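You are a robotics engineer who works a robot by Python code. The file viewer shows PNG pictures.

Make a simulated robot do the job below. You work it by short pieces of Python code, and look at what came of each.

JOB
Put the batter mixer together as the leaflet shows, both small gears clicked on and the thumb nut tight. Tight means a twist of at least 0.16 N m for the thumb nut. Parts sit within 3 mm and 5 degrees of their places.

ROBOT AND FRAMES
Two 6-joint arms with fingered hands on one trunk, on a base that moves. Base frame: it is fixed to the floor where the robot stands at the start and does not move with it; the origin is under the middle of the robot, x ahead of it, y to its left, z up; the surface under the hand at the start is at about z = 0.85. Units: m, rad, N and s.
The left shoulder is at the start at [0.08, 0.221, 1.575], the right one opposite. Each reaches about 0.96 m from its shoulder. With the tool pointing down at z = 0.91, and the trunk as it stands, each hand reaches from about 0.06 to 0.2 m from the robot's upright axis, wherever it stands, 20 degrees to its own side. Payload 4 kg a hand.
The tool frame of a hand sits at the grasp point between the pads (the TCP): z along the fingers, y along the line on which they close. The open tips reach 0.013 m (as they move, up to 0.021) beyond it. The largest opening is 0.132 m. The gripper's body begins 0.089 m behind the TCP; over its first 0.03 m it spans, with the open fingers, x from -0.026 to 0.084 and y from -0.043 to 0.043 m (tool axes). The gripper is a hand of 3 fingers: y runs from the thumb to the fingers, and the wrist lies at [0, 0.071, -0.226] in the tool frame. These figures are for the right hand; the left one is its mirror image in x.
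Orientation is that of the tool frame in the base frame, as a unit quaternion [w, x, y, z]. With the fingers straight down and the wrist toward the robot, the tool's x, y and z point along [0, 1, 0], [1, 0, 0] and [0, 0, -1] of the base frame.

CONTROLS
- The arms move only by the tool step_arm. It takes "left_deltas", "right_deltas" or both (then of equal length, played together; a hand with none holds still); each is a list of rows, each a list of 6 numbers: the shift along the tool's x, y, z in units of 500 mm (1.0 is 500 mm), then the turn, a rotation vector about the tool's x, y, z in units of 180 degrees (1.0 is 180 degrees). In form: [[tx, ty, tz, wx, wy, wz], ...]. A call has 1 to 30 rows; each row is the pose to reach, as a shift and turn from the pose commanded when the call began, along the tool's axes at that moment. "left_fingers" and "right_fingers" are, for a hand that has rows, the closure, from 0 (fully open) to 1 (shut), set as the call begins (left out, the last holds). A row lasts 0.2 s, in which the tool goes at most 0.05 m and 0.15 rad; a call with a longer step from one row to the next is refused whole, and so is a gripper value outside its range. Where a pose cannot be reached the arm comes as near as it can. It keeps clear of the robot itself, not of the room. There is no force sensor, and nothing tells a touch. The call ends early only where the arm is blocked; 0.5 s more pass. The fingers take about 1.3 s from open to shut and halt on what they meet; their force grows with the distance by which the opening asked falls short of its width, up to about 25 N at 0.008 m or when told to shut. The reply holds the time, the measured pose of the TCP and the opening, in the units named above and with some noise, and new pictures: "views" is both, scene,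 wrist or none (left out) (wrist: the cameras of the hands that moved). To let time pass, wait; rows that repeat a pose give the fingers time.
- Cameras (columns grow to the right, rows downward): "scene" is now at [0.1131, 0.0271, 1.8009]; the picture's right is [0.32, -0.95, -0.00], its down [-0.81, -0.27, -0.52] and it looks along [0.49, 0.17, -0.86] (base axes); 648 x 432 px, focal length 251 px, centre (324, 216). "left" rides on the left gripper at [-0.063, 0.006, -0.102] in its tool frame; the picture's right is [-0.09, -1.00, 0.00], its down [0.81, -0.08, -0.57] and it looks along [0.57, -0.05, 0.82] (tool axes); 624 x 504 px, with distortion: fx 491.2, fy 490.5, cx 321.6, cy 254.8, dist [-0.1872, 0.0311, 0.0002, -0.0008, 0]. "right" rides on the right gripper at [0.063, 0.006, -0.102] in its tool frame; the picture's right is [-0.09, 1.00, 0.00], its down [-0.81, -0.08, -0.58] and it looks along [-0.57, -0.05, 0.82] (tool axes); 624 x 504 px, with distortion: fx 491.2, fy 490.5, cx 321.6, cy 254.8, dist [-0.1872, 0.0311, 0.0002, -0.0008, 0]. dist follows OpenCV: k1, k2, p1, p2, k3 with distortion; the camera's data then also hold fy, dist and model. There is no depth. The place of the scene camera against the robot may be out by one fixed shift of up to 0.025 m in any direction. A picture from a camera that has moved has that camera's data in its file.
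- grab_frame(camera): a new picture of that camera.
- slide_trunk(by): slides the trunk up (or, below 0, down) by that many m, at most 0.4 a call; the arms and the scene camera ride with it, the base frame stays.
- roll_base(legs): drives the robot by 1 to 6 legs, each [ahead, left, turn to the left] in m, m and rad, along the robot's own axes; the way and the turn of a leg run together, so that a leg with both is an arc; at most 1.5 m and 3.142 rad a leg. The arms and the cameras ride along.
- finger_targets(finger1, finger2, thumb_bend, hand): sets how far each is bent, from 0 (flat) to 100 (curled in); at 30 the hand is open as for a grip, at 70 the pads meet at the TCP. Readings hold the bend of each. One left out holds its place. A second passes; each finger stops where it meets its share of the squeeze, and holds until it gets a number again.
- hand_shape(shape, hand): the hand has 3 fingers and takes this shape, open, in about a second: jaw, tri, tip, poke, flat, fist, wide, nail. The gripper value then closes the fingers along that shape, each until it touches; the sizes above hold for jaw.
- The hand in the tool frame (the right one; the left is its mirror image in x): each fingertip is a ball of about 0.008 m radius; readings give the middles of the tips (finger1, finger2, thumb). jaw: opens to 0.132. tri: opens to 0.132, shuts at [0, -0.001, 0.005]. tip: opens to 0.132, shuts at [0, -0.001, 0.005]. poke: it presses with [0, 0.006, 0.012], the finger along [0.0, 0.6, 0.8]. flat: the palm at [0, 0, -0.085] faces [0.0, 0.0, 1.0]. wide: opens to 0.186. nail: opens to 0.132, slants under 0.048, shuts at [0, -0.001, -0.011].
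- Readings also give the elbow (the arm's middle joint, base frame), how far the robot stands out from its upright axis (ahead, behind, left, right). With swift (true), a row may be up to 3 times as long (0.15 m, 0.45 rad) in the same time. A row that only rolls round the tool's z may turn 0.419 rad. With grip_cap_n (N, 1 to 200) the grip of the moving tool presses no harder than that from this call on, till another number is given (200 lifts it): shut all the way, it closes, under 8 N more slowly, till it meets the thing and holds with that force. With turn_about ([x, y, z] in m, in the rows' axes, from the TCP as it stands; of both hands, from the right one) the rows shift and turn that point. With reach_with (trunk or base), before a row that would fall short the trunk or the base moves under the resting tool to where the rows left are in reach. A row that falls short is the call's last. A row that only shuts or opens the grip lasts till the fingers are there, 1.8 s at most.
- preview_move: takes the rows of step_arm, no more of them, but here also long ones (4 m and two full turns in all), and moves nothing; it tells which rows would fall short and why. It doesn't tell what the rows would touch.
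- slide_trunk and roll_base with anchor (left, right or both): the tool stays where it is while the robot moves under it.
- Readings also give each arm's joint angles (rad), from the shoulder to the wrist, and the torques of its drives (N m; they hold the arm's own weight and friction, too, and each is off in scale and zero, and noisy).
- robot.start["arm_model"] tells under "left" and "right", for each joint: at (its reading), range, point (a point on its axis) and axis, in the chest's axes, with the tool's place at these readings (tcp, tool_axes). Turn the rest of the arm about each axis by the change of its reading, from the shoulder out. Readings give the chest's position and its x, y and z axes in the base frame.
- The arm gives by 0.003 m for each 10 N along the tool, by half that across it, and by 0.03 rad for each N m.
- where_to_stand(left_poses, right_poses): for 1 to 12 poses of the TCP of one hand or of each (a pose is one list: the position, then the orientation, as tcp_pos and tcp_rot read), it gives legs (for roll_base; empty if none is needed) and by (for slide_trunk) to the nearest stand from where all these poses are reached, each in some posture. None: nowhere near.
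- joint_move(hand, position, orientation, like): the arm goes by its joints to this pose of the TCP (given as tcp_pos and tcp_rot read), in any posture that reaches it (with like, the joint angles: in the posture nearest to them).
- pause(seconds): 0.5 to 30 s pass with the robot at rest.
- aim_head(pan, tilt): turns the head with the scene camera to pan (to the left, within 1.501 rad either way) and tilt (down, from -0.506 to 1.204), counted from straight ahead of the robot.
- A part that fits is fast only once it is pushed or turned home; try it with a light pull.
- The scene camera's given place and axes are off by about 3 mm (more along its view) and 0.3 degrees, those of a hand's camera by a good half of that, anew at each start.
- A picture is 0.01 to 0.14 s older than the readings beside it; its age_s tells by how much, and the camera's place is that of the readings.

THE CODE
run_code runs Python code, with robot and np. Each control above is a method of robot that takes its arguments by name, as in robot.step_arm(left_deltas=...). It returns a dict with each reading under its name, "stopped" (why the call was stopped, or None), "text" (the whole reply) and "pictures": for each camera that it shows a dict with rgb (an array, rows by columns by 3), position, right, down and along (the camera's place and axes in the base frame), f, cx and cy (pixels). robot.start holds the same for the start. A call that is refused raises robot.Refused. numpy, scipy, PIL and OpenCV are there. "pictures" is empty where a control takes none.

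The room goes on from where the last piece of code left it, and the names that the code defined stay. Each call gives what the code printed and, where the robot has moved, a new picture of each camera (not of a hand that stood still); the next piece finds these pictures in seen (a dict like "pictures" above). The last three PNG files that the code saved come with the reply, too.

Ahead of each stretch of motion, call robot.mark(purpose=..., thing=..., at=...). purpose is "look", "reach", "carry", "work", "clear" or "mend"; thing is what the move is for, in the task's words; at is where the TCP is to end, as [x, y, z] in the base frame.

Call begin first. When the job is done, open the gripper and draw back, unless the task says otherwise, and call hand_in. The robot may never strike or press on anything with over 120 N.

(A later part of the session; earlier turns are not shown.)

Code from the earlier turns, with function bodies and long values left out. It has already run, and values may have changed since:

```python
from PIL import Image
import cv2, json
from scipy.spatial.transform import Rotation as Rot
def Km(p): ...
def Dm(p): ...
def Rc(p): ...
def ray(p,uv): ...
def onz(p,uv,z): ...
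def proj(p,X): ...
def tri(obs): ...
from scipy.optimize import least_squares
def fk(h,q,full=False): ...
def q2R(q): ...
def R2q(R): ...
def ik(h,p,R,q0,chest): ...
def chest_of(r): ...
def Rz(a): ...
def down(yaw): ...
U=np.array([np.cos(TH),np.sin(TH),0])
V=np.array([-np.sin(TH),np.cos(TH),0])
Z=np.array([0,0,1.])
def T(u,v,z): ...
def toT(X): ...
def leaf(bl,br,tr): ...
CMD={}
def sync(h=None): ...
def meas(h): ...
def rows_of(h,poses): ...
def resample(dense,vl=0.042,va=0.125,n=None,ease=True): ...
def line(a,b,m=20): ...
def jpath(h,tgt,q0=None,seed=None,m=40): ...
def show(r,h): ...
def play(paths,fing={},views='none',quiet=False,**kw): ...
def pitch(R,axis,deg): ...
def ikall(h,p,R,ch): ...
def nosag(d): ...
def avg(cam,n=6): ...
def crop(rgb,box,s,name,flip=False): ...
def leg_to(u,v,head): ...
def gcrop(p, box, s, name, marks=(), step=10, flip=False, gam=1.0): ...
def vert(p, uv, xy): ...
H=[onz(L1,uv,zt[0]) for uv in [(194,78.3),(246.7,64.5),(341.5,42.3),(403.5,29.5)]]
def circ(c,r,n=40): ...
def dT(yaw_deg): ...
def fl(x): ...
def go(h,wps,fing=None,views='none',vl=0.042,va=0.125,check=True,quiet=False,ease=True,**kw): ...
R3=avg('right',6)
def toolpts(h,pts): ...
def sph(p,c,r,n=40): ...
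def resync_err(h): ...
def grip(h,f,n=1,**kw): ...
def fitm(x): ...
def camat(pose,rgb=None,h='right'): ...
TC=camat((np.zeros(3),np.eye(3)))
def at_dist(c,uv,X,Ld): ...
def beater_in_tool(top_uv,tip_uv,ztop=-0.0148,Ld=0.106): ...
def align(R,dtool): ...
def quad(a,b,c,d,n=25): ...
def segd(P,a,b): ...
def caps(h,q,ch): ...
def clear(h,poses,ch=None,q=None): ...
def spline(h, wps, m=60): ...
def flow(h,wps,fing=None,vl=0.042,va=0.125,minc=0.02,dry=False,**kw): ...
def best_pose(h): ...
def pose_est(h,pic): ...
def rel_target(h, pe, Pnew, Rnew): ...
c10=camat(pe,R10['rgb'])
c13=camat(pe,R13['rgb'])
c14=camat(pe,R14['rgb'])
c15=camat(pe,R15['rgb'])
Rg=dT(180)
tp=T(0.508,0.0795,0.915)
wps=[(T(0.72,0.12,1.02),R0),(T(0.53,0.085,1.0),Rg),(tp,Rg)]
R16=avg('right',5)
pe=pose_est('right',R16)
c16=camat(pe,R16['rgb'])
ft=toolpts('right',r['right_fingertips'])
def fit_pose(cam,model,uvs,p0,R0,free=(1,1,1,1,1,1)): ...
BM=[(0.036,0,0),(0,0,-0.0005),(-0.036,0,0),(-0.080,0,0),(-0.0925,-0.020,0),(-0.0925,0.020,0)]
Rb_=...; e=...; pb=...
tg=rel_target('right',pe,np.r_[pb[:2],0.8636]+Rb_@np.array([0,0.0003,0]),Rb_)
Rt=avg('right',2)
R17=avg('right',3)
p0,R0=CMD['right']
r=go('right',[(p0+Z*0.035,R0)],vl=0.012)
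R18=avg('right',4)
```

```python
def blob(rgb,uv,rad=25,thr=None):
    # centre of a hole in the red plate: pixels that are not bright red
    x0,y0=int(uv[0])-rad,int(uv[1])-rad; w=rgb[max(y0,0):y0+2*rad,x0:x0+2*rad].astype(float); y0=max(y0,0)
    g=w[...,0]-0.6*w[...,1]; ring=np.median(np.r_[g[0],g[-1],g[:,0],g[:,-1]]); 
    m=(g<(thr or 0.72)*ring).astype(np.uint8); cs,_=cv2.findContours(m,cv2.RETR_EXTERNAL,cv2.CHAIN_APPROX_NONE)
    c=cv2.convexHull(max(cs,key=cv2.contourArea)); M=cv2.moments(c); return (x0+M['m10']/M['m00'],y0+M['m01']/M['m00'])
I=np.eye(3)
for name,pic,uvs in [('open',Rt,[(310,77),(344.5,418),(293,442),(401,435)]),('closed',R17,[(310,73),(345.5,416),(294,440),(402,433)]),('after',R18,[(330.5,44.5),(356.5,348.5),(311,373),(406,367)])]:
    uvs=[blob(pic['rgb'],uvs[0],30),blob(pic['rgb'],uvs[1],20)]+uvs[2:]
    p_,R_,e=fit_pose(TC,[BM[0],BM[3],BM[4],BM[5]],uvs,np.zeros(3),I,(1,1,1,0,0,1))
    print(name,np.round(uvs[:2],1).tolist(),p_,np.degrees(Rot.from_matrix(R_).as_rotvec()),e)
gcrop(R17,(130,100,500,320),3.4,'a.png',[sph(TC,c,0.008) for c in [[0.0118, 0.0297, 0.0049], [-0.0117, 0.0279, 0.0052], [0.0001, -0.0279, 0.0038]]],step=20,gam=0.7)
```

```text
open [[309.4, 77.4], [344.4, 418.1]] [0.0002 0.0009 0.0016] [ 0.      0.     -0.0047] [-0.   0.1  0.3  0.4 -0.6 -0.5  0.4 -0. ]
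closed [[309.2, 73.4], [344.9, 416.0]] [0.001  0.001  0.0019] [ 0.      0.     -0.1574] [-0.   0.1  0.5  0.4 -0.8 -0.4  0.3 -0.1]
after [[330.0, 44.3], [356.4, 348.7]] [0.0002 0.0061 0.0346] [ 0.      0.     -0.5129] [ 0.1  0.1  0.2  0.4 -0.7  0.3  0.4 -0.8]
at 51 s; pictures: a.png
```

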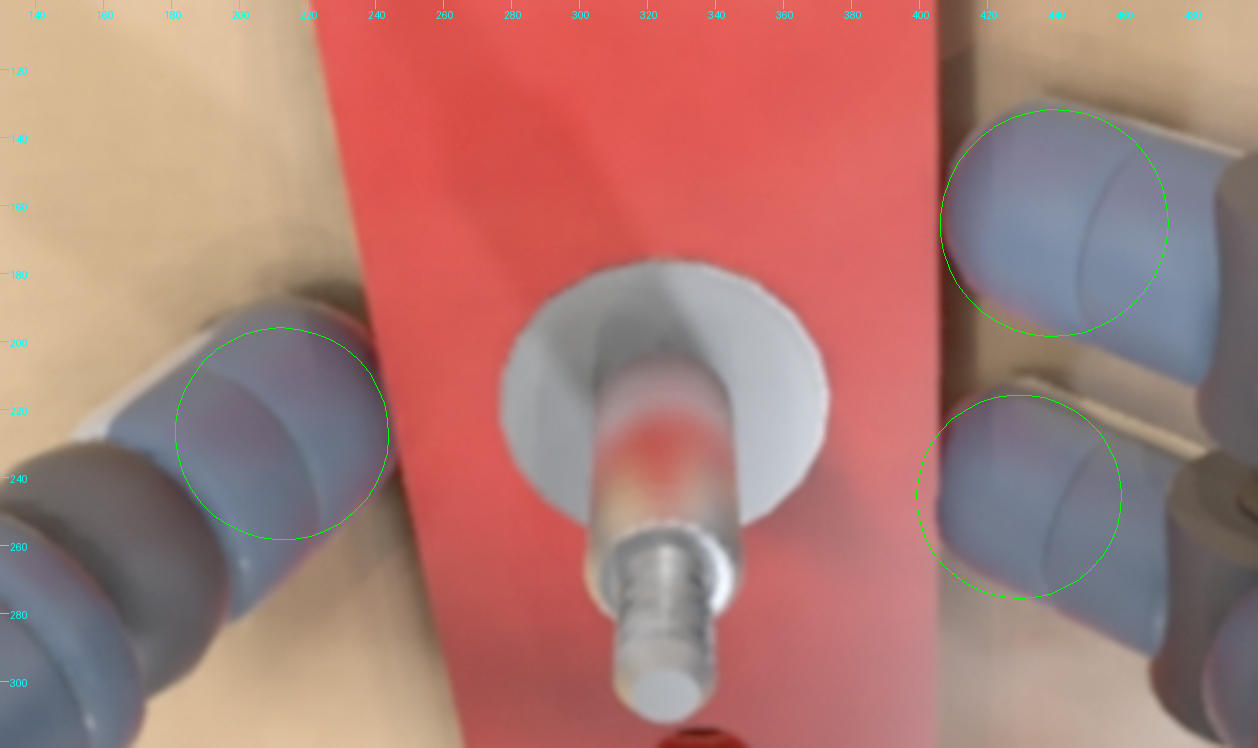

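```python
robot.mark(purpose='mend',thing='red bridge',at=fl(T(0.504,0.0785,0.862)))
p0,R0=CMD['right']
Rn=R0@Rot.from_rotvec([0,0,np.radians(-0.5)]).as_matrix()
sh=R0@np.array([0.0002,0.0058,0])
P=[(p0+Z*0.001,R0),(p0+Z*0.001+sh*0.3,R0),(p0+sh*0.7,Rn),(p0+sh-Z*0.008,Rn),(p0+sh-Z*0.02,Rn),(p0+sh-Z*0.03,Rn),(p0+sh-Z*0.0345,Rn)]
r=play({'right':P},{'right':0.58});print(r['right_fingertips'],r['right_bend'],r['right_joint torques'])
def bridge_fit(pic,uvs,free=(1,1,1,0,0,1),cam=None):
    uvs=[blob(pic['rgb'],uvs[0],30),blob(pic['rgb'],uvs[1],20)]+list(uvs[2:])
    p_,R_,e=fit_pose(TC,[BM[0],BM[3],BM[4],BM[5]],uvs,np.zeros(3),I,free)
    print(np.round(uvs[:2],1).tolist(),p_,np.degrees(Rot.from_matrix(R_).as_rotvec()),e); return p_,R_
R19=avg('right',3)
gcrop(R19,(130,40,500,460),3,'a.png',[sph(TC,c,0.008) for c in r['right_fingertips']],step=20,gam=0.7)
```

```text
right T [0.5036 0.0788 0.8649] err mm [-0.595   0.5115  0.565 ] rot err [-0.22 -0.2  -0.17] gap 0.0542 q [-0.962, -0.393, 0.0, 1.705, -0.689, -0.991, -1.888] stopped None
[[0.0117, 0.0347, 0.0048], [-0.0117, 0.0354, 0.0047], [-0.0004, -0.0374, 0.0041]] [54.0, 54.0, 54.0] [-0.88, 0.83, -1.83, 5.39, 0.07, 0.61, 0.05]
at 54 s; pictures: scene, right, a.png
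```

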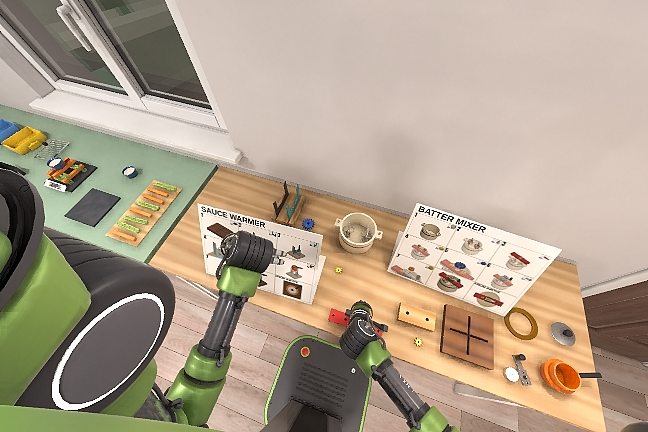

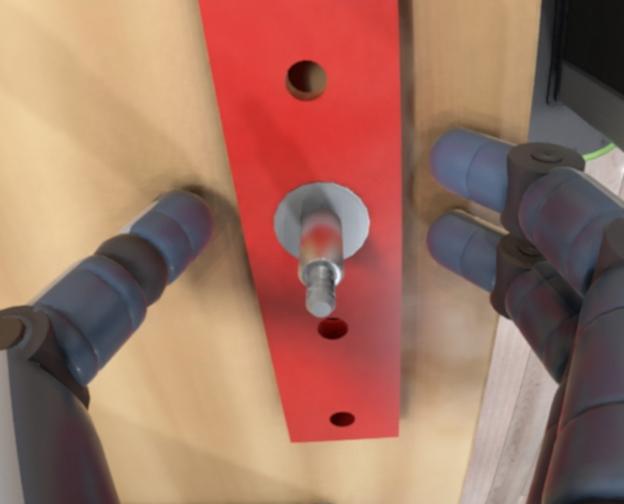

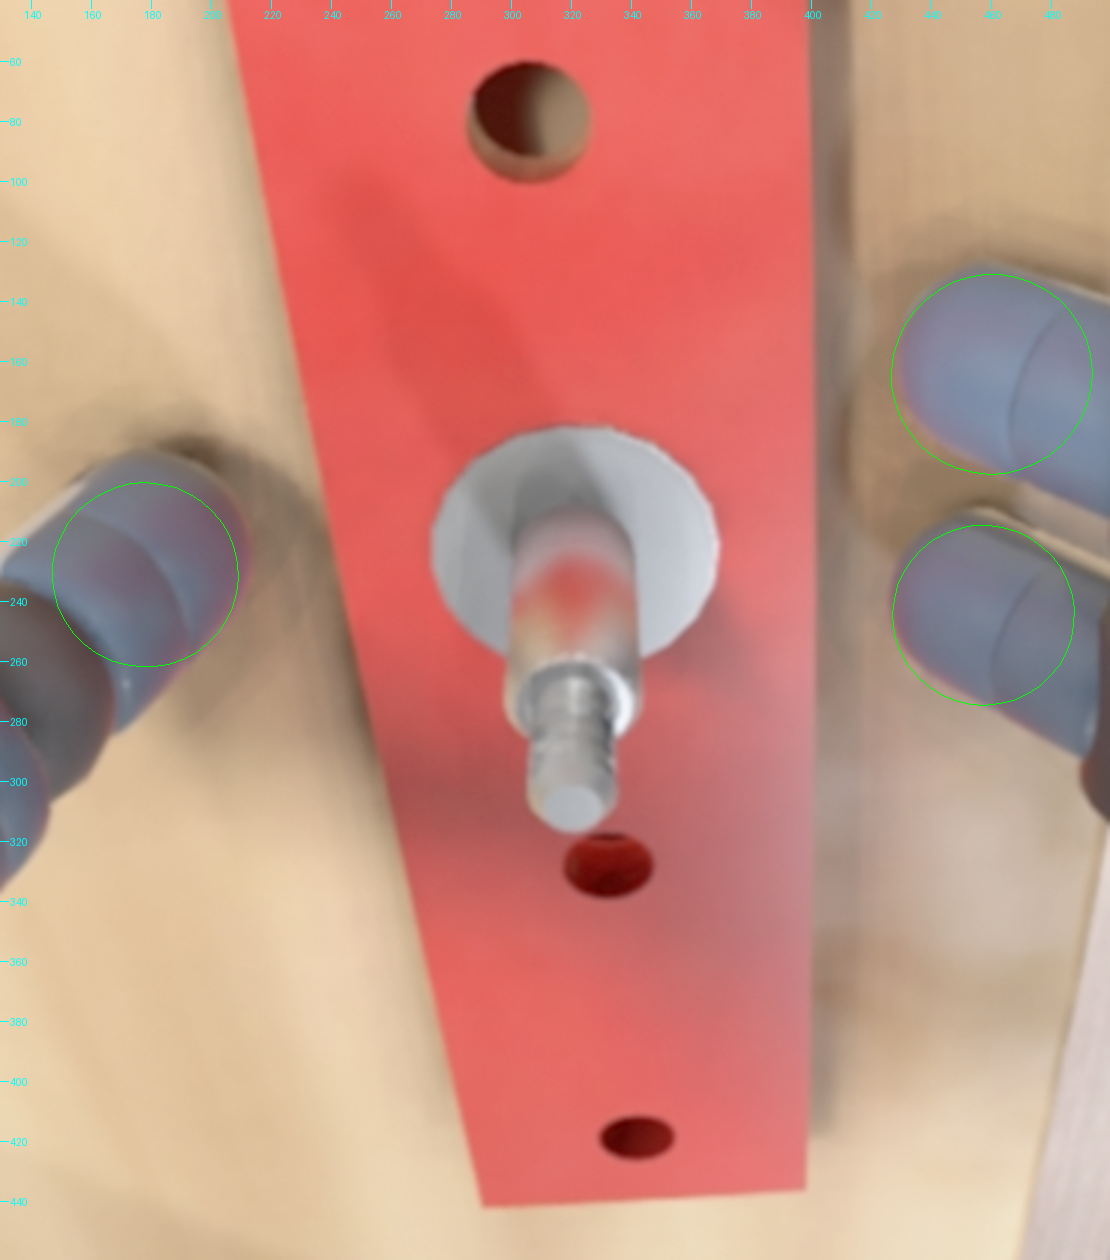

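```python
bridge_fit(R19,[(305.5,80),(342,418.7),(290,442),(398,436.3)])
p0,R0=CMD['right']
r=play({'right':[(p0-Z*0.0025,R0)]});print(r['right_fingertips'],r['right_bend'],r['right_joint torques'])
R20=avg('right',3)
gcrop(R20,(130,40,500,460),3,'a.png',[sph(TC,c,0.008) for c in r['right_fingertips']],step=20,gam=0.7)
```

```text
[[305.7, 80.0], [341.6, 418.9]] [-0.0003  0.      0.0017] [0.     0.     0.1169] [ 0.   0.1  0.1  0.4 -0.4  0.   0.3 -0.5]
right T [0.5039 0.0789 0.8645] err mm [-0.3326  0.6171  2.665 ] rot err [-0.12 -0.26  0.09] gap 0.055 q [-0.958, -0.391, 0.0, 1.703, -0.689, -0.988, -1.89] stopped None
[[0.0117, 0.0347, 0.0048], [-0.0117, 0.0354, 0.0047], [0.0, -0.0359, 0.004]] [53.0, 54.0, 54.0] [-0.92, -1.0, -1.66, 4.11, 0.38, 0.68, 0.08]
at 54 s; pictures: scene, a.png
```

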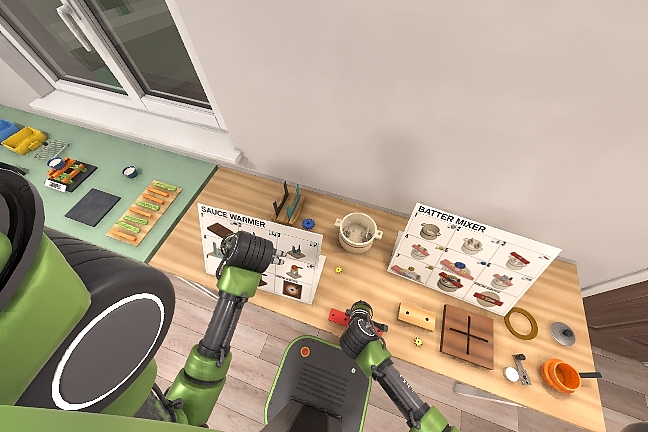

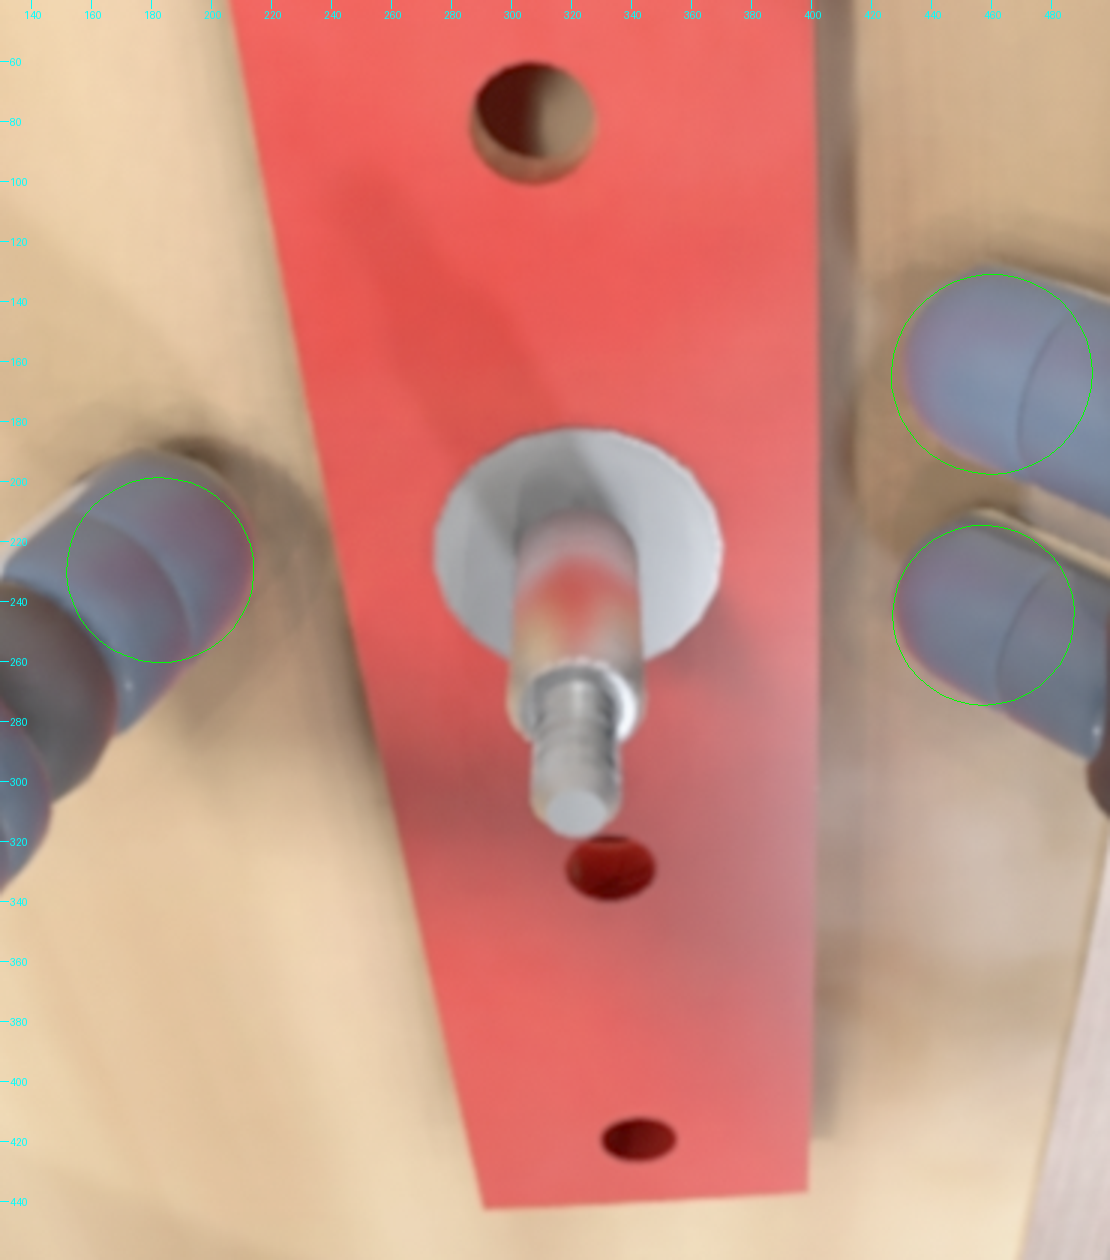

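```python
p0,R0=CMD['right']
r=play({'right':[(p0+Z*0.002,R0)]*8},{'right':1.0},grip_cap_n=8);print(r['right_fingertips'],r['right_bend'],r['right_joint torques'],r['time_s'])
R21=avg('right',3)
gcrop(R21,(130,40,500,460),3,'a.png',[sph(TC,c,0.008) for c in r['right_fingertips']],step=20,gam=0.7)
```

```text
right T [0.5026 0.0779 0.8632] err mm [-1.6176 -0.357  -0.635 ] rot err [-0.25 -0.04 -0.01] gap 0.0377 q [-0.962, -0.393, 0.0, 1.705, -0.688, -0.988, -1.89] stopped None
[[0.0121, 0.027, 0.0051], [-0.012, 0.0275, 0.0049], [-0.0002, -0.026, 0.0032]] [59.0, 59.0, 59.0] [-0.68, -0.28, -2.01, 5.33, -0.43, 0.16, -0.15] 56.1
at 56 s; pictures: scene, right, a.png
```

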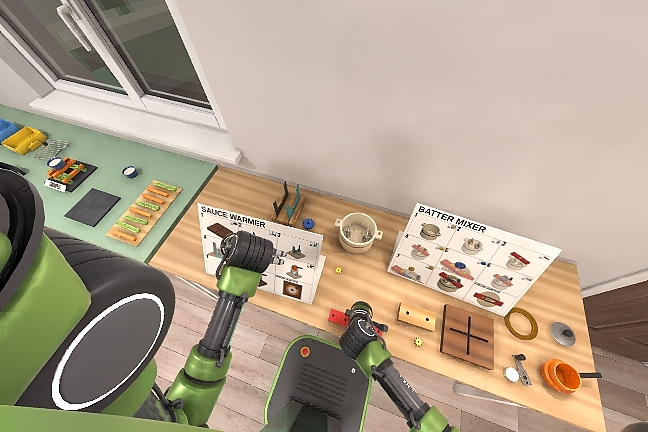

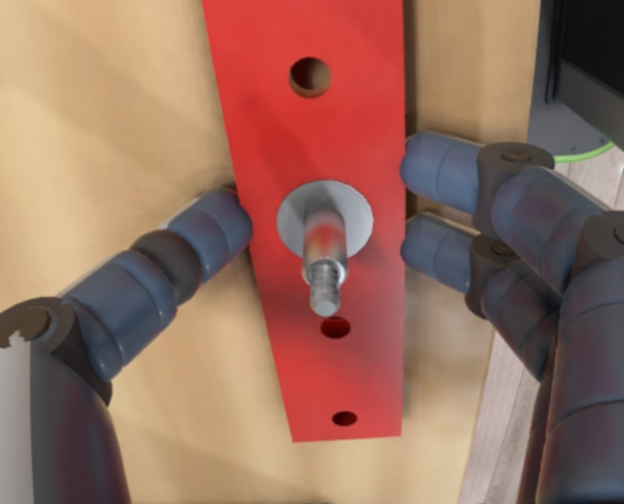

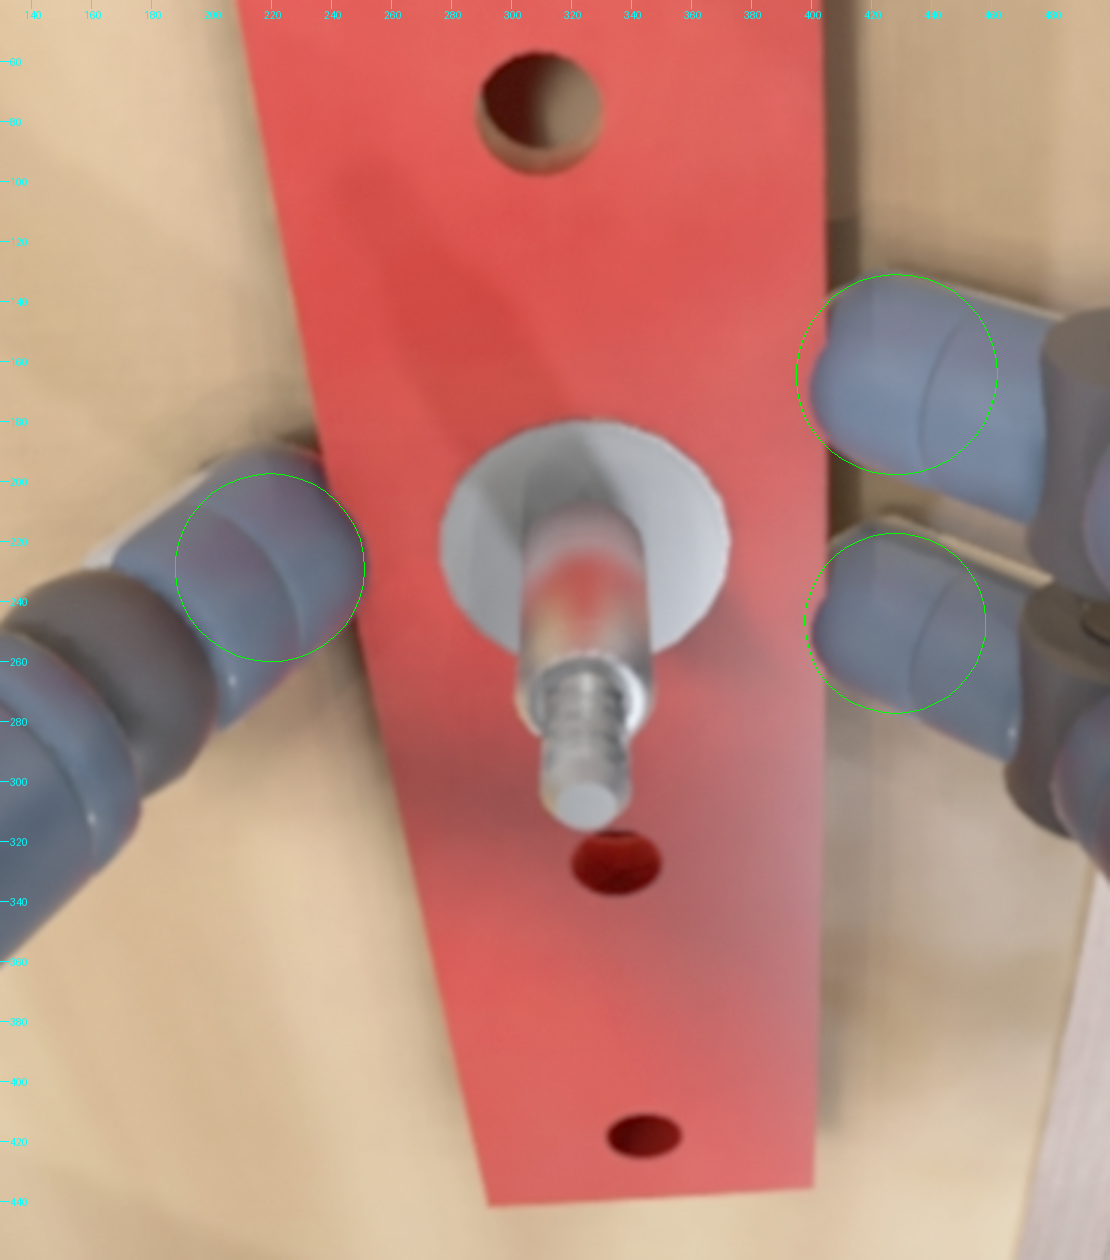

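```python
robot.mark(purpose='carry',thing='red bridge',at=fl(T(0.8195,0.161,0.954)))
p0,R0=CMD['right']
r=play({'right':[(p0+Z*z,R0) for z in (0.002,0.005,0.009,0.013,0.016)]});print(r['right_fingertips'],r['right_bend'],r['right_joint torques'],r['time_s'])
R22=avg('right',3)
gcrop(R22,(130,40,500,460),3,'a.png',[sph(TC,c,0.008) for c in r['right_fingertips']],step=20,gam=0.7)
```

```text
right T [0.5042 0.0771 0.8784] err mm [-0.001  -1.1549 -1.435 ] rot err [-0.25 -0.04 -0.01] gap 0.0369 q [-0.962, -0.407, 0.0, 1.759, -0.674, -1.019, -1.918] stopped None
[[0.0121, 0.027, 0.0051], [-0.012, 0.0275, 0.0049], [-0.0002, -0.026, 0.0032]] [59.0, 58.0, 59.0] [-0.6, 0.98, -1.63, 8.43, -0.45, 0.2, -0.17] 57.5
at 58 s; pictures: scene, right, a.png
```

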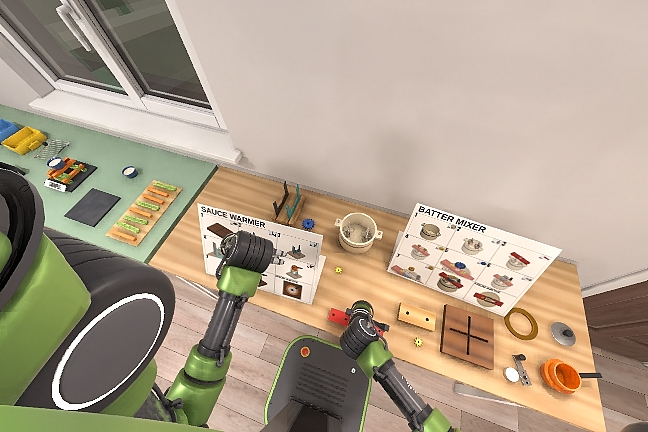

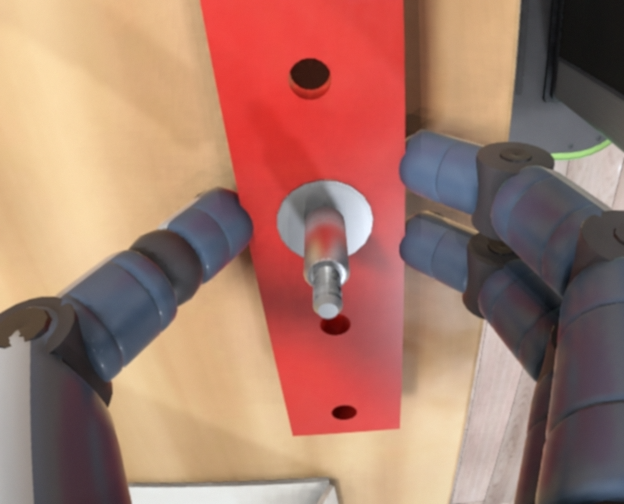

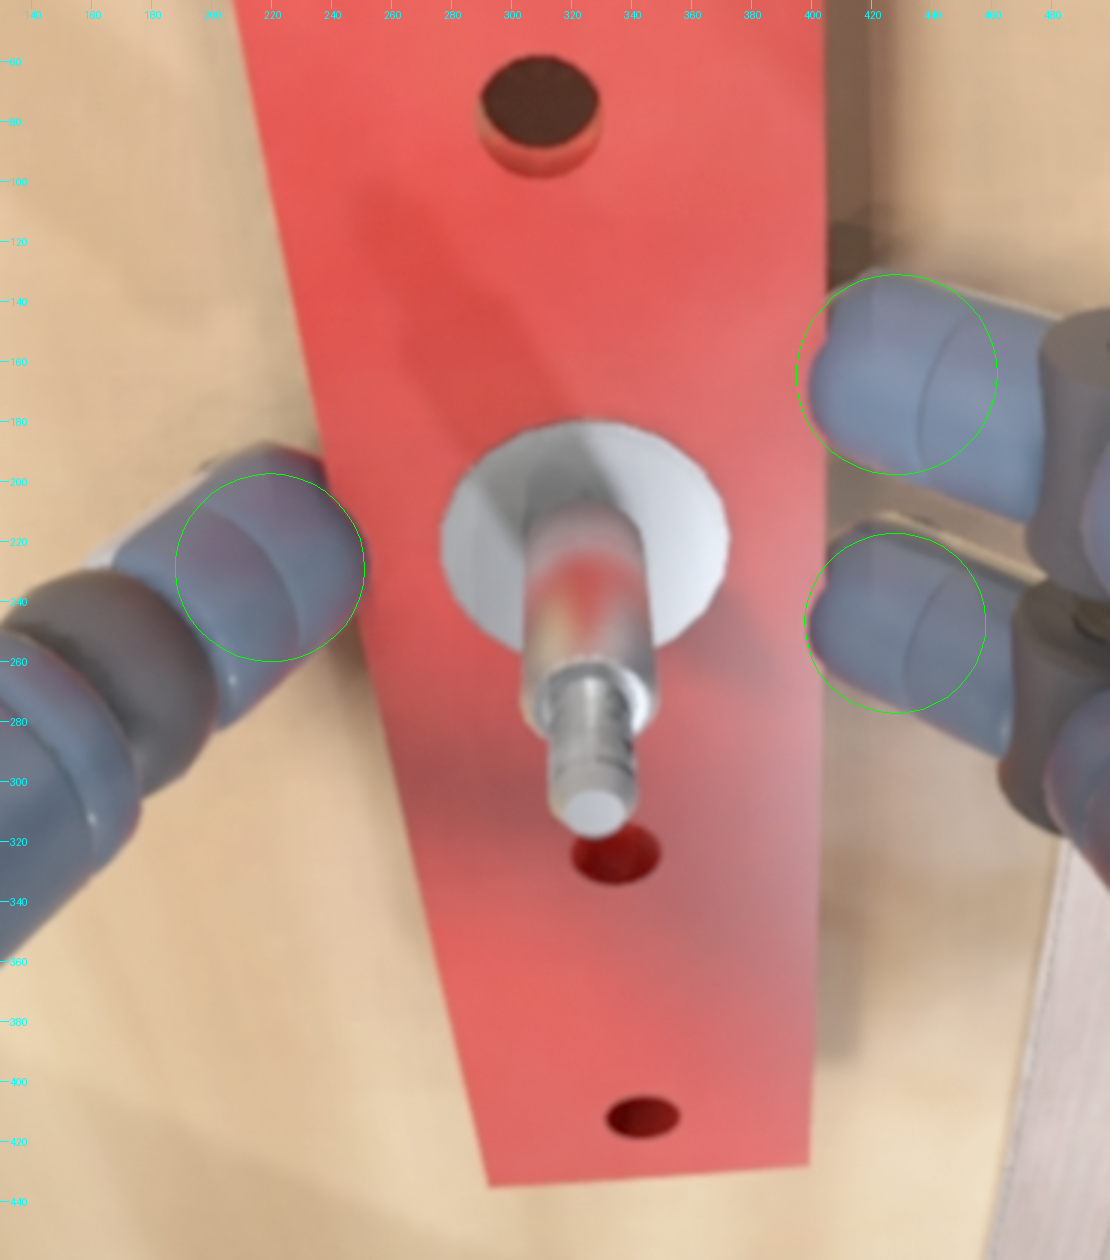

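```python
def bridge6(pic,uvs,guess=None):
    uv=[blob(pic['rgb'],uvs[0],30,0.8),blob(pic['rgb'],uvs[1],20)]+list(uvs[2:])
    M=[BM[0],BM[3],BM[4],BM[5],(0,0,-0.0005),(0,0,-0.0315)]
    p_,R_,e=fit_pose(TC,M,uv,np.zeros(3),I)
    print(np.round(uv[:2],1).tolist(),p_,np.degrees(Rot.from_matrix(R_).as_rotvec()),e); return p_,R_
bridge6(R21,[(309,77.5),(344,418),(292,442),(401,435.3),(324.3,219.3),(325,308)])
pb,Rb_=bridge6(R22,[(309.5,78),(343.5,412),(292,435.3),(399,428),(324.2,219.3),(327.7,311)])
BC=T(0.8196,0.1608,0.952)   # bridge top centre when seated
Rw=dT(180)
def hand_for(Pobj,Robj,pb,Rb_):
    R=Robj@Rb_.T; return Pobj-R@pb,R
tp,Rn=hand_for(BC+Z*0.034-U*0.033,Rw,pb,Rb_)
p0,R0=CMD['right']
wps=[(p0+Z*0.10,R0),(T(0.60,0.10,1.0),Rn),(tp-U*0.06+Z*0.005,Rn),(tp,Rn)]
r=flow('right',wps,vl=0.028);print(r['right_finger_gap'])
R23=avg('right',5);pe=pose_est('right',R23);c23=camat(pe,R23['rgb'])
gcrop(R23,(130,20,500,460),2.8,'a.png',[proj(c23,x) for x in (T(0.8196,0.1972,0.964),T(0.8194,0.1245,0.964),T(0.8196,0.241,0.953))],step=20)
```

```text
[[309.2, 77.2], [343.9, 418.2]] [0.0008 0.0009 0.0009] [0.0084 0.2511 0.0775] [-0.  -1.4  0.3  0.2 -0.3 -0.7  0.1 -0.4 -0.   3.5  0.  -1.1]
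[[308.9, 77.6], [343.4, 412.1]] [0.001  0.0009 0.0008] [0.8438 2.088  0.1562] [ 0.2 -1.1  0.1  0.1 -0.6 -0.3  0.6 -0.7 -0.1  3.  -0.1 -1. ]
clearance {'sauce': (0.075, 'palm', 9), 'mixer': (0.068, 'cam', 13)} ik err 0.0 q end [-0.54  0.27  0.    1.37 -0.35 -1.05 -2.51]
right T [0.7886 0.1642 0.9866] err mm [ 1.0992  2.4057 -0.2109] rot err [-0.1   0.03  0.01] gap 0.0369 q [-0.548, 0.265, 0.0, 1.389, -0.356, -1.061, -2.503] stopped None
0.0369
at 61 s; pictures: scene, right, a.png
```

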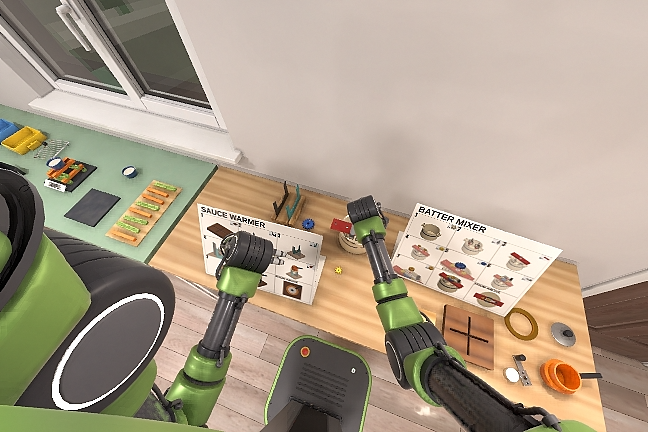

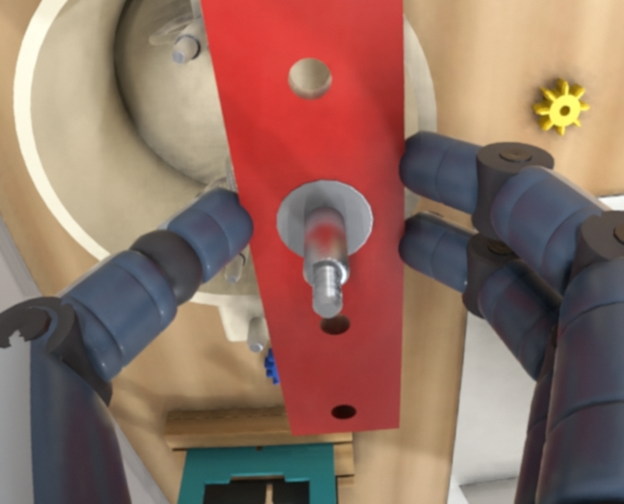

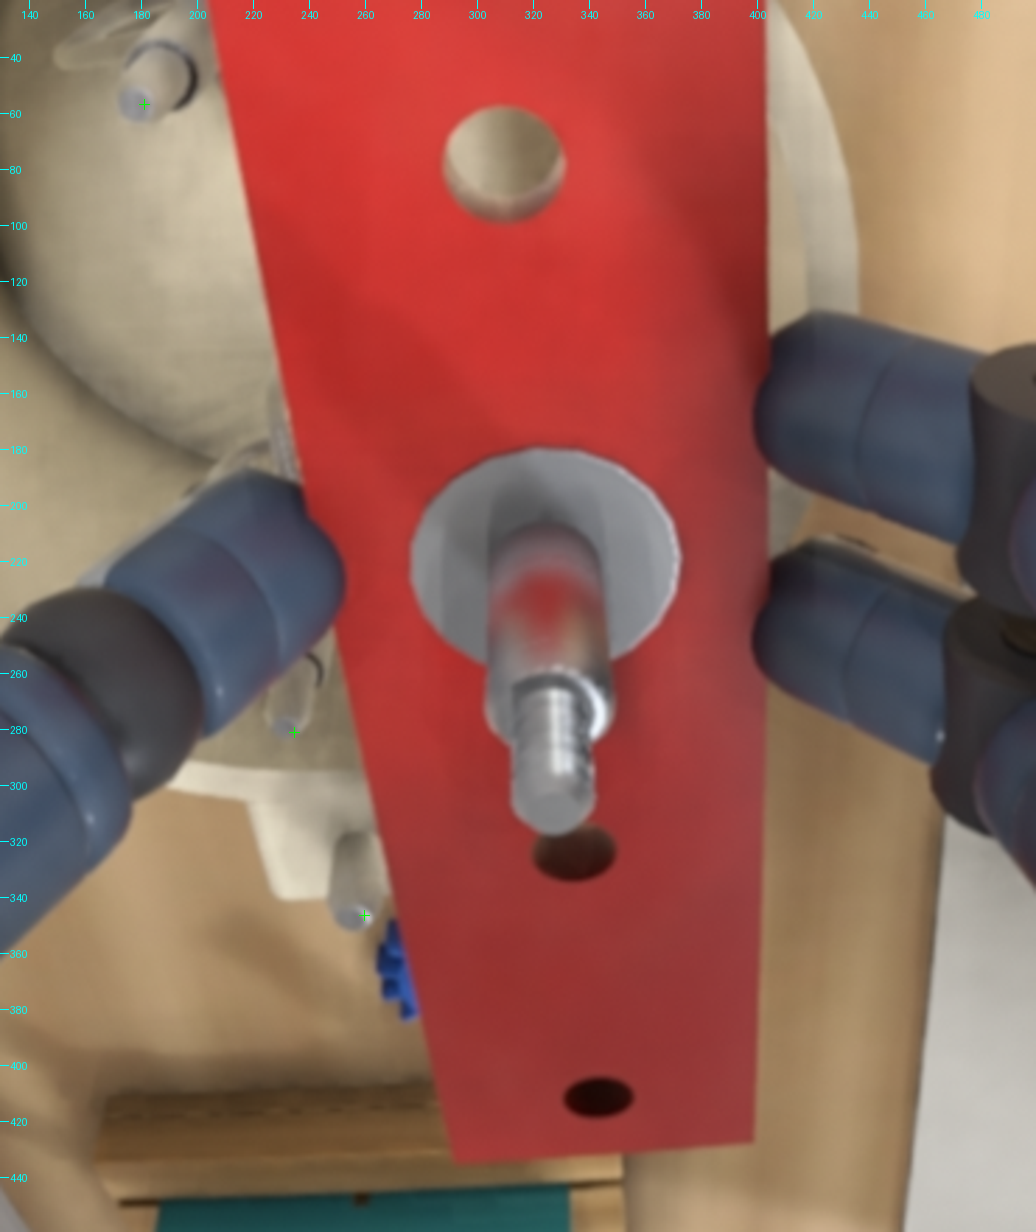

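```python
from scipy.ndimage import map_coordinates, gaussian_filter
def edge_pts(img,curve,w=5,pol=0,minstr=3):
    # strongest gradient along the normal of a predicted curve; img is 2-D float
    c=np.array(curve);t=np.gradient(c,axis=0);n=np.c_[t[:,1],-t[:,0]];n/=np.linalg.norm(n,axis=1)[:,None]
    s=np.arange(-w,w+0.01,0.25);out=[];idx=[]
    for i,(q,m) in enumerate(zip(c,n)):
        if not(3<q[0]<620 and 3<q[1]<500): continue
        pr=map_coordinates(img,[q[1]+s*m[1],q[0]+s*m[0]],order=3,mode='nearest',prefilter=False);g=np.gradient(pr,s)
        g=np.abs(g) if pol==0 else g*pol;k=g.argmax()
        if 2<k<len(s)-3 and g[k]>minstr:
            ww=np.clip(g-0.6*g[k],0,None)*(np.abs(s-s[k])<2.5); out.append(q+m*(ww@s)/ww.sum());idx.append(i)
    return np.array(out),np.array(idx)
def curve_dist(curve,pts):
    a=curve[:-1];b=curve[1:];ab=b-a
    d=pts[:,None]-a[None];t=np.clip((d*ab).sum(2)/(ab*ab).sum(1),0,1);e=d-t[...,None]*ab;n=np.linalg.norm(e,axis=2);k=n.argmin(1);i=np.arange(len(pts))
    return n[i,k]*np.sign(ab[k,0]*e[i,k,1]-ab[k,1]*e[i,k,0])
def seg(a,b,n=30): return np.linspace(np.array(a,float),np.array(b,float),n)
def fit_edges(cam,img,curves,p0,R0,free=(1,1,1,1,1,1),w=4,its=2,minstr=3,extra=None):
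    free=np.array(free,bool)
    for it in range(its):
        obs=[edge_pts(img,proj(cam,p0+c@R0.T),w,minstr=minstr)[0] for c in curves]
        def un(x):
            v=np.zeros(6);v[free]=x;return p0+v[:3],Rot.from_rotvec(v[3:]).as_matrix()@R0
        def f(x):
            p,R=un(x);e=[curve_dist(proj(cam,p+c@R.T),o) for c,o in zip(curves,obs) if len(o)]
            if extra: e+=[3*(proj(cam,p+R@np.array(m))[0]-uv) for m,uv in extra]
            return np.concatenate(e)
        s=least_squares(f,np.zeros(free.sum()),x_scale=1e-3,loss='soft_l1',f_scale=0.4);p0,R0=un(s.x)
    print('edge fit n',[len(o) for o in obs],'res',[round(float(np.median(curve_dist(proj(cam,p0+c@R0.T),o))),2) for c,o in zip(curves,obs) if len(o)],'mad',np.median(np.abs(s.fun)).round(2))
    return p0,R0
def redness(rgb): f=rgb.astype(float); return f[...,0]-f[...,1]
BCV=[seg((0.05,-0.02,0),(0.012,-0.02,0)),seg((-0.02,-0.02,0),(-0.088,-0.02,0)),seg((0.05,0.02,0),(0.024,0.02,0)),seg((-0.028,0.02,0),(-0.088,0.02,0)),seg((-0.0925,-0.017,0),(-0.0925,0.017,0),15),
     circ((0.036,0,0),0.0044),circ((-0.080,0,0),0.0044),circ((0,0,-0.0005),0.012)]
pb,Rb_=fit_edges(TC,redness(R23['rgb']),BCV[:7],pb,Rb_,extra=[((0,0,-0.0315),(327.6,310))])
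print(pb,np.degrees(Rot.from_matrix(Rb_).as_rotvec()))
gcrop(R23,(160,20,220,80),10,'a.png',step=5);gcrop(R23,(205,240,295,365),8,'b.png',step=5)
gcrop(R23,(180,20,440,460),2.8,'c.png',[proj(TC,pb+c@Rb_.T) for c in BCV]+[proj(TC,pb+Rb_@np.array([0,0,-0.0315]))],step=20)
```

```text
edge fit n [30, 30, 30, 30, 15, 40, 40] res [-0.16, -0.14, 0.1, 0.11, 0.41, -0.75, 0.2] mad 0.2
[-0.0001  0.0008  0.0028] [0.9409 1.3486 0.1844]
at 61 s; pictures: a.png, b.png, c.png
```

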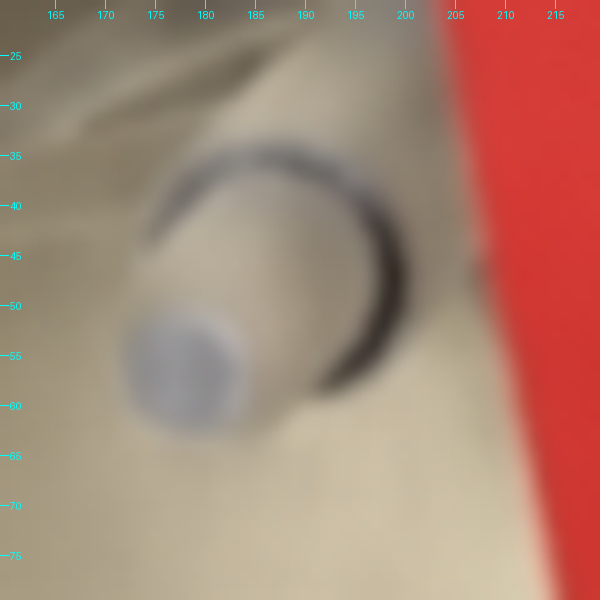

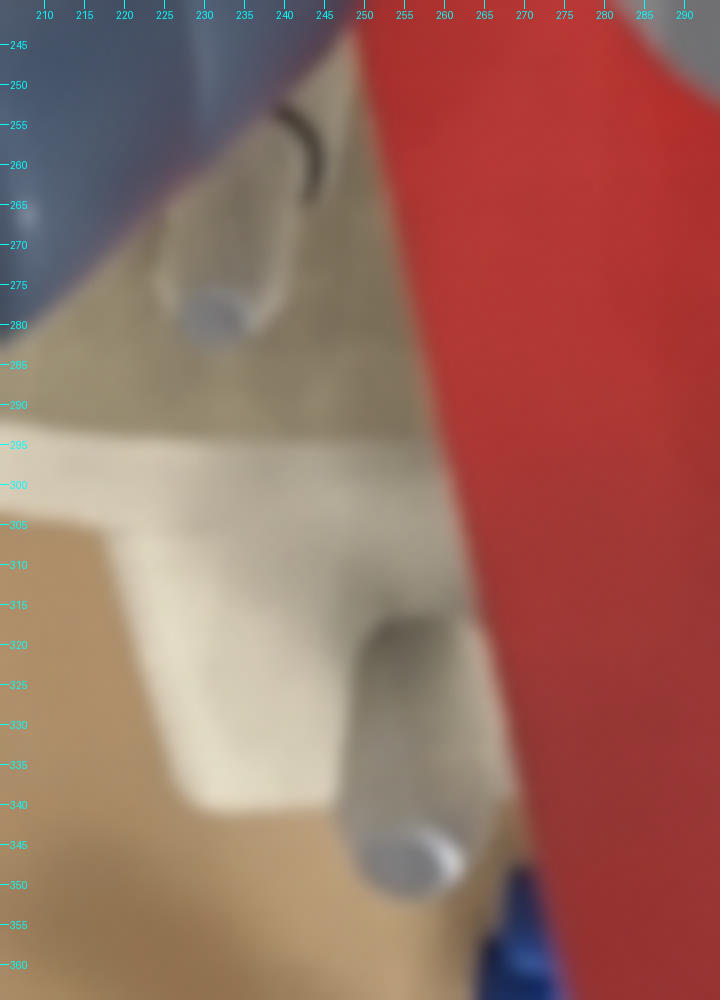

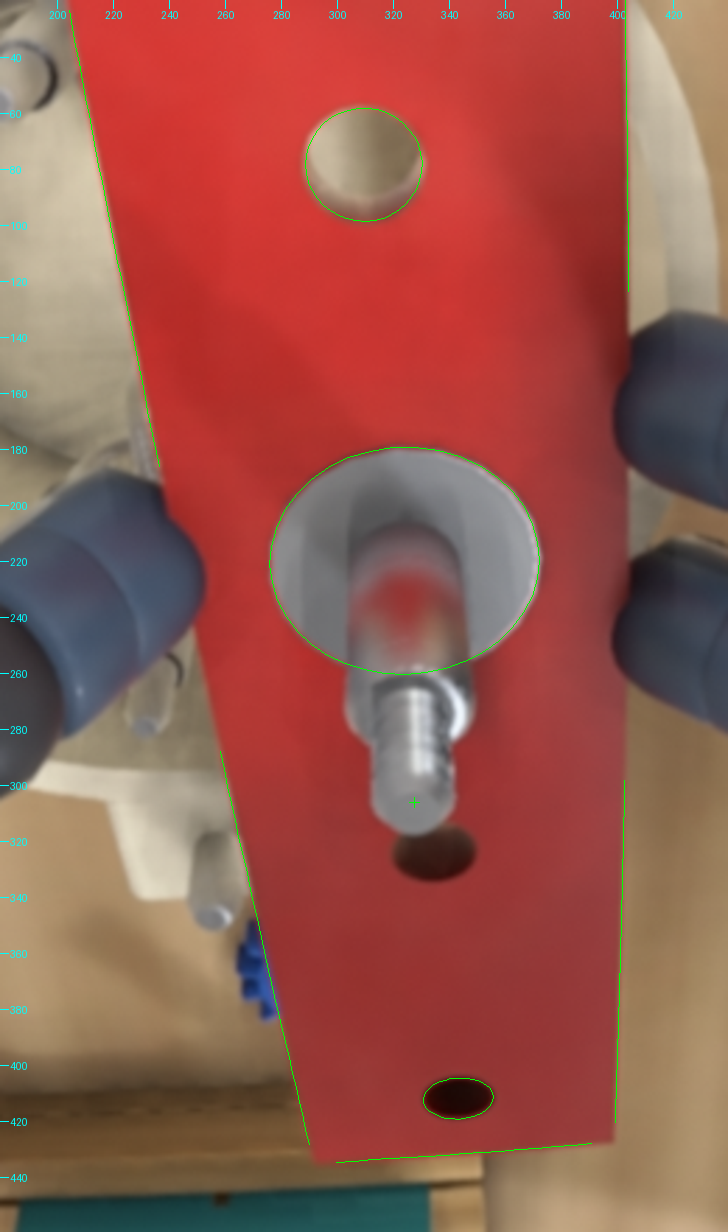

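```python
def bcurves(hw=0.02,hl=0.0925,r1=0.0045,r2=0.0044):
    return [seg((0.046,-hw,0),(0.012,-hw,0)),seg((-0.02,-hw,0),(-0.088,-hw,0)),seg((0.046,hw,0),(0.026,hw,0)),seg((-0.03,hw,0),(-0.088,hw,0)),seg((-hl,-0.017,0),(-hl,0.017,0),15),
     circ((0.036,0,0),r1),circ((-0.080,0,0),r2)]
pics=[(R16,(0,0.002,0.052),(312,185)),(R19,(0,0,0.002),(320.3,308.3)),(R21,(0.001,0.001,0.002),(325,308)),(R22,(0,0.001,0.003),(327.7,311)),(R23,(0,0.001,0.003),(327.6,310))]
inits=[];obs=[]
for k,(pic,p_,ptop) in enumerate(pics):
    if k==0: p_,R_,e=fit_pose(TC,BM,[(302.3,33),(313.5,141.7),(322.3,232.3),(331,318.8),(288.3,342.7),(378,337.3)],np.array(p_),I,(1,1,1,0,0,1))
    elif k>=3: p_,R_=pb,Rb_
    else: p_,R_=np.array(p_,float),I
    p_,R_=fit_edges(TC,redness(pic['rgb']),bcurves(),p_,R_,w=5,its=3,free=(1,1,1,1,1,1) if k>=3 else (1,1,1,0,0,1))
    inits.append((p_,R_));obs.append([edge_pts(redness(pic['rgb']),proj(TC,p_+c@R_.T),3)[0] for c in bcurves()])
def un(x): return [(p+x[6+6*k:9+6*k],Rot.from_rotvec(x[9+6*k:12+6*k]).as_matrix()@R) for k,(p,R) in enumerate(inits)]
def f(x):
    cv=bcurves(0.02+x[0],0.0925+x[1],0.0045+x[2],0.0044+x[3]);e=[]
    for k,(p,R) in enumerate(un(x)):
        e+=[curve_dist(proj(TC,p+c@R.T),o) for c,o in zip(cv,obs[k]) if len(o)]
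        e.append(2*(proj(TC,p+R@np.array([0,0,-0.0315-x[4]]))[0]-pics[k][2]))
        if k<3: e.append(x[9+6*k:11+6*k]/0.002)
    e.append([x[5]*1000]);return np.concatenate(e)
s=least_squares(f,np.zeros(36),x_scale=1e-3,loss='soft_l1',f_scale=0.4)
print('hw,hl,r1,r2,post',np.array([0.02,0.0925,0.0045,0.0044,0.0315])+s.x[:5],np.median(np.abs(s.fun)))
for p,R in un(s.x): print(p,np.degrees(Rot.from_matrix(R).as_rotvec()))
BPAR=np.array([0.02,0.0925,0.0045,0.0044,0.0315])+s.x[:5]; pb,Rb_=un(s.x)[-1]
```

```text
edge fit n [30, 30, 26, 30, 15, 40, 40] res [0.1, -0.06, -0.23, 0.01, 0.3, 0.3, 0.27] mad 0.16
edge fit n [30, 30, 30, 30, 15, 40, 40] res [-0.52, -0.12, 0.32, 0.14, 0.93, 0.17, 0.28] mad 0.29
edge fit n [30, 30, 30, 30, 15, 40, 40] res [-0.2, -0.11, 0.05, 0.13, 0.6, 0.12, 0.1] mad 0.13
edge fit n [30, 30, 30, 30, 15, 37, 40] res [0.01, -0.11, -0.08, 0.14, 0.42, 0.03, 0.11] mad 0.11
edge fit n [30, 30, 30, 30, 15, 40, 40] res [-0.05, -0.1, 0.01, 0.07, 0.38, -0.27, 0.18] mad 0.16
hw,hl,r1,r2,post [0.02   0.0929 0.0045 0.0043 0.0321] 0.09003248710551695
[ 0.001  -0.0025  0.0523] [0.013  0.2145 0.3657]
[-0.0007  0.      0.0024] [-0.0845 -0.2058  0.058 ]
[0.0001 0.0009 0.0017] [-0.018  -0.0046  0.0722]
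[-0.      0.0009  0.0022] [0.676  1.6436 0.1114]
[-0.0001  0.0008  0.0027] [0.8946 1.4565 0.1861]
at 61 s; pictures: none, as the robot has not moved
```

```python
def arc(r,a0,a1,z=0,n=40,c=(0,0)): return np.array([[c[0]+r*np.cos(a),c[1]+r*np.sin(a),z] for a in np.radians(np.linspace(a0,a1,n))])
RT=np.array([U,V,Z]).T
gray=lambda rgb: rgb.astype(float).mean(2)
def rim_fit(cam,arcs,c0,zfree=True,ro=0.070,ri=0.064,w=6):
    cv=[arc(r_,a0,a1) for a0,a1 in arcs for r_ in (ro,ri)]
    p_,R_=fit_edges(cam,gray(cam['rgb']),cv,c0,RT,free=(1,1,zfree,0,0,0),w=w,its=3,minstr=2.0); return p_
c0=T(0.8196,0.1608,0.9405)
for nm,cam,arcs in [('c13',c13,[(-65,5),(180,255),(30,50)]),('c14',c14,[(-65,-25),(180,250),(20,65)]),('c15',c15,[(-65,-30),(180,250),(15,65)]),('c10',c10,[(-5,25),(165,190)]),('c23',c23,[(-20,45),(185,200)])]:
    print(nm,toT(rim_fit(cam,arcs,c0,w=7)))
print('near beater',toT(onz(c23,(177.7,57),0.964)),'far',toT(onz(c23,(231.7,279.3),0.964)),'pinL',toT(onz(c23,(255,347.5),0.953)),toT(onz(c23,(255,347.5),0.954)))
```

```text
edge fit n [27, 34, 23, 38, 35, 21] res [0.17, -0.21, 0.21, -0.13, -1.7, 3.57] mad 0.28
c13 [0.8197 0.1612 0.9405]
edge fit n [29, 35, 39, 40, 40, 40] res [0.24, -0.14, 0.19, -0.39, 0.08, -0.21] mad 0.2
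c14 [0.8193 0.161  0.9396]
edge fit n [37, 34, 26, 40, 40, 40] res [0.24, -0.13, 0.27, -0.26, 0.1, -0.22] mad 0.21
c15 [0.8199 0.1608 0.9397]
edge fit n [40, 40, 0, 0] res [0.0, -0.01] mad 0.07
c10 [0.8176 0.1606 0.9431]
edge fit n [34, 40, 40, 26] res [0.1, -0.17, -0.03, -0.02] mad 0.16
c23 [0.8204 0.1605 0.9403]
near beater [0.8203 0.1245 0.964 ] far [0.8204 0.1963 0.964 ] pinL [0.8216 0.2414 0.953 ] [0.8213 0.2403 0.954 ]
at 61 s; pictures: none, as the robot has not moved
```

```python
BYAW=-0.38
Rw=dT(180+BYAW)
tp,Rn=hand_for(T(0.8204,0.1604,0.9795),Rw,pb,Rb_)
r=go('right',[rel_target('right',pe,tp,Rn)],vl=0.016)
def bridge_state(pic,pb,Rb_,arcs):
    pe=pose_est('right',pic);c=camat(pe,pic['rgb'])
    pb,Rb_=fit_edges(TC,redness(pic['rgb']),bcurves(*BPAR[:4])[:5]+bcurves(*BPAR[:4])[6:]+[arc(0.0045,-100,100,c=(0.036,0))],pb,Rb_,w=4)
    cb=rim_fit(c,arcs,T(0.820,0.1605,0.940))
    Pw=pe[0]+pe[1]@pb;Rw_=pe[1]@Rb_
    print('in tool',pb,np.degrees(Rot.from_matrix(Rb_).as_rotvec()))
    print('bridge',toT(Pw),'bowl',toT(cb),'diff mm',toT(Pw-cb)*1000,'rot',toT(np.degrees(Rot.from_matrix(Rw_@Rw.T).as_rotvec())))
    return pe,c,pb,Rb_,cb
R24=avg('right',5)
pe,c24,pb,Rb_,cb=bridge_state(R24,pb,Rb_,[(-20,25),(165,200)])
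gcrop(R24,(60,0,560,460),2.4,'a.png',[proj(c24,cb+RT@np.array([0,-0.036,0.0237]))]+[proj(c24,cb+arc(r_,a0,a1)@RT.T) for r_ in (0.064,0.07) for a0,a1 in [(-20,25),(165,200)]],step=20)
gcrop(R24,(275,45,345,115),8,'b.png',[proj(c24,cb+RT@np.array([0,-0.036,0.0237]))],step=5)
```

```text
right T [0.8188 0.1594 0.9812] err mm [-1.2141  1.2863 -1.4486] rot err [ 0.18 -0.11  0.3 ] gap 0.0356 q [-0.513, 0.339, 0.0, 1.272, -0.351, -1.009, -2.525] stopped None
edge fit n [30, 30, 30, 30, 15, 40, 40] res [-0.02, -0.15, -0.02, 0.07, 0.14, 0.12, -0.15] mad 0.14
edge fit n [35, 36, 31, 30] res [0.18, -0.19, 0.13, -0.21] mad 0.21
in tool [-0.0001  0.0001  0.0031] [-0.3863  1.3095  0.1718]
bridge [0.8188 0.1604 0.9788] bowl [0.8195 0.161  0.9397] diff mm [-0.737  -0.6242 39.1351] rot [0.2847 1.0893 0.3537]
at 63 s; pictures: scene, right, a.png, b.png
```

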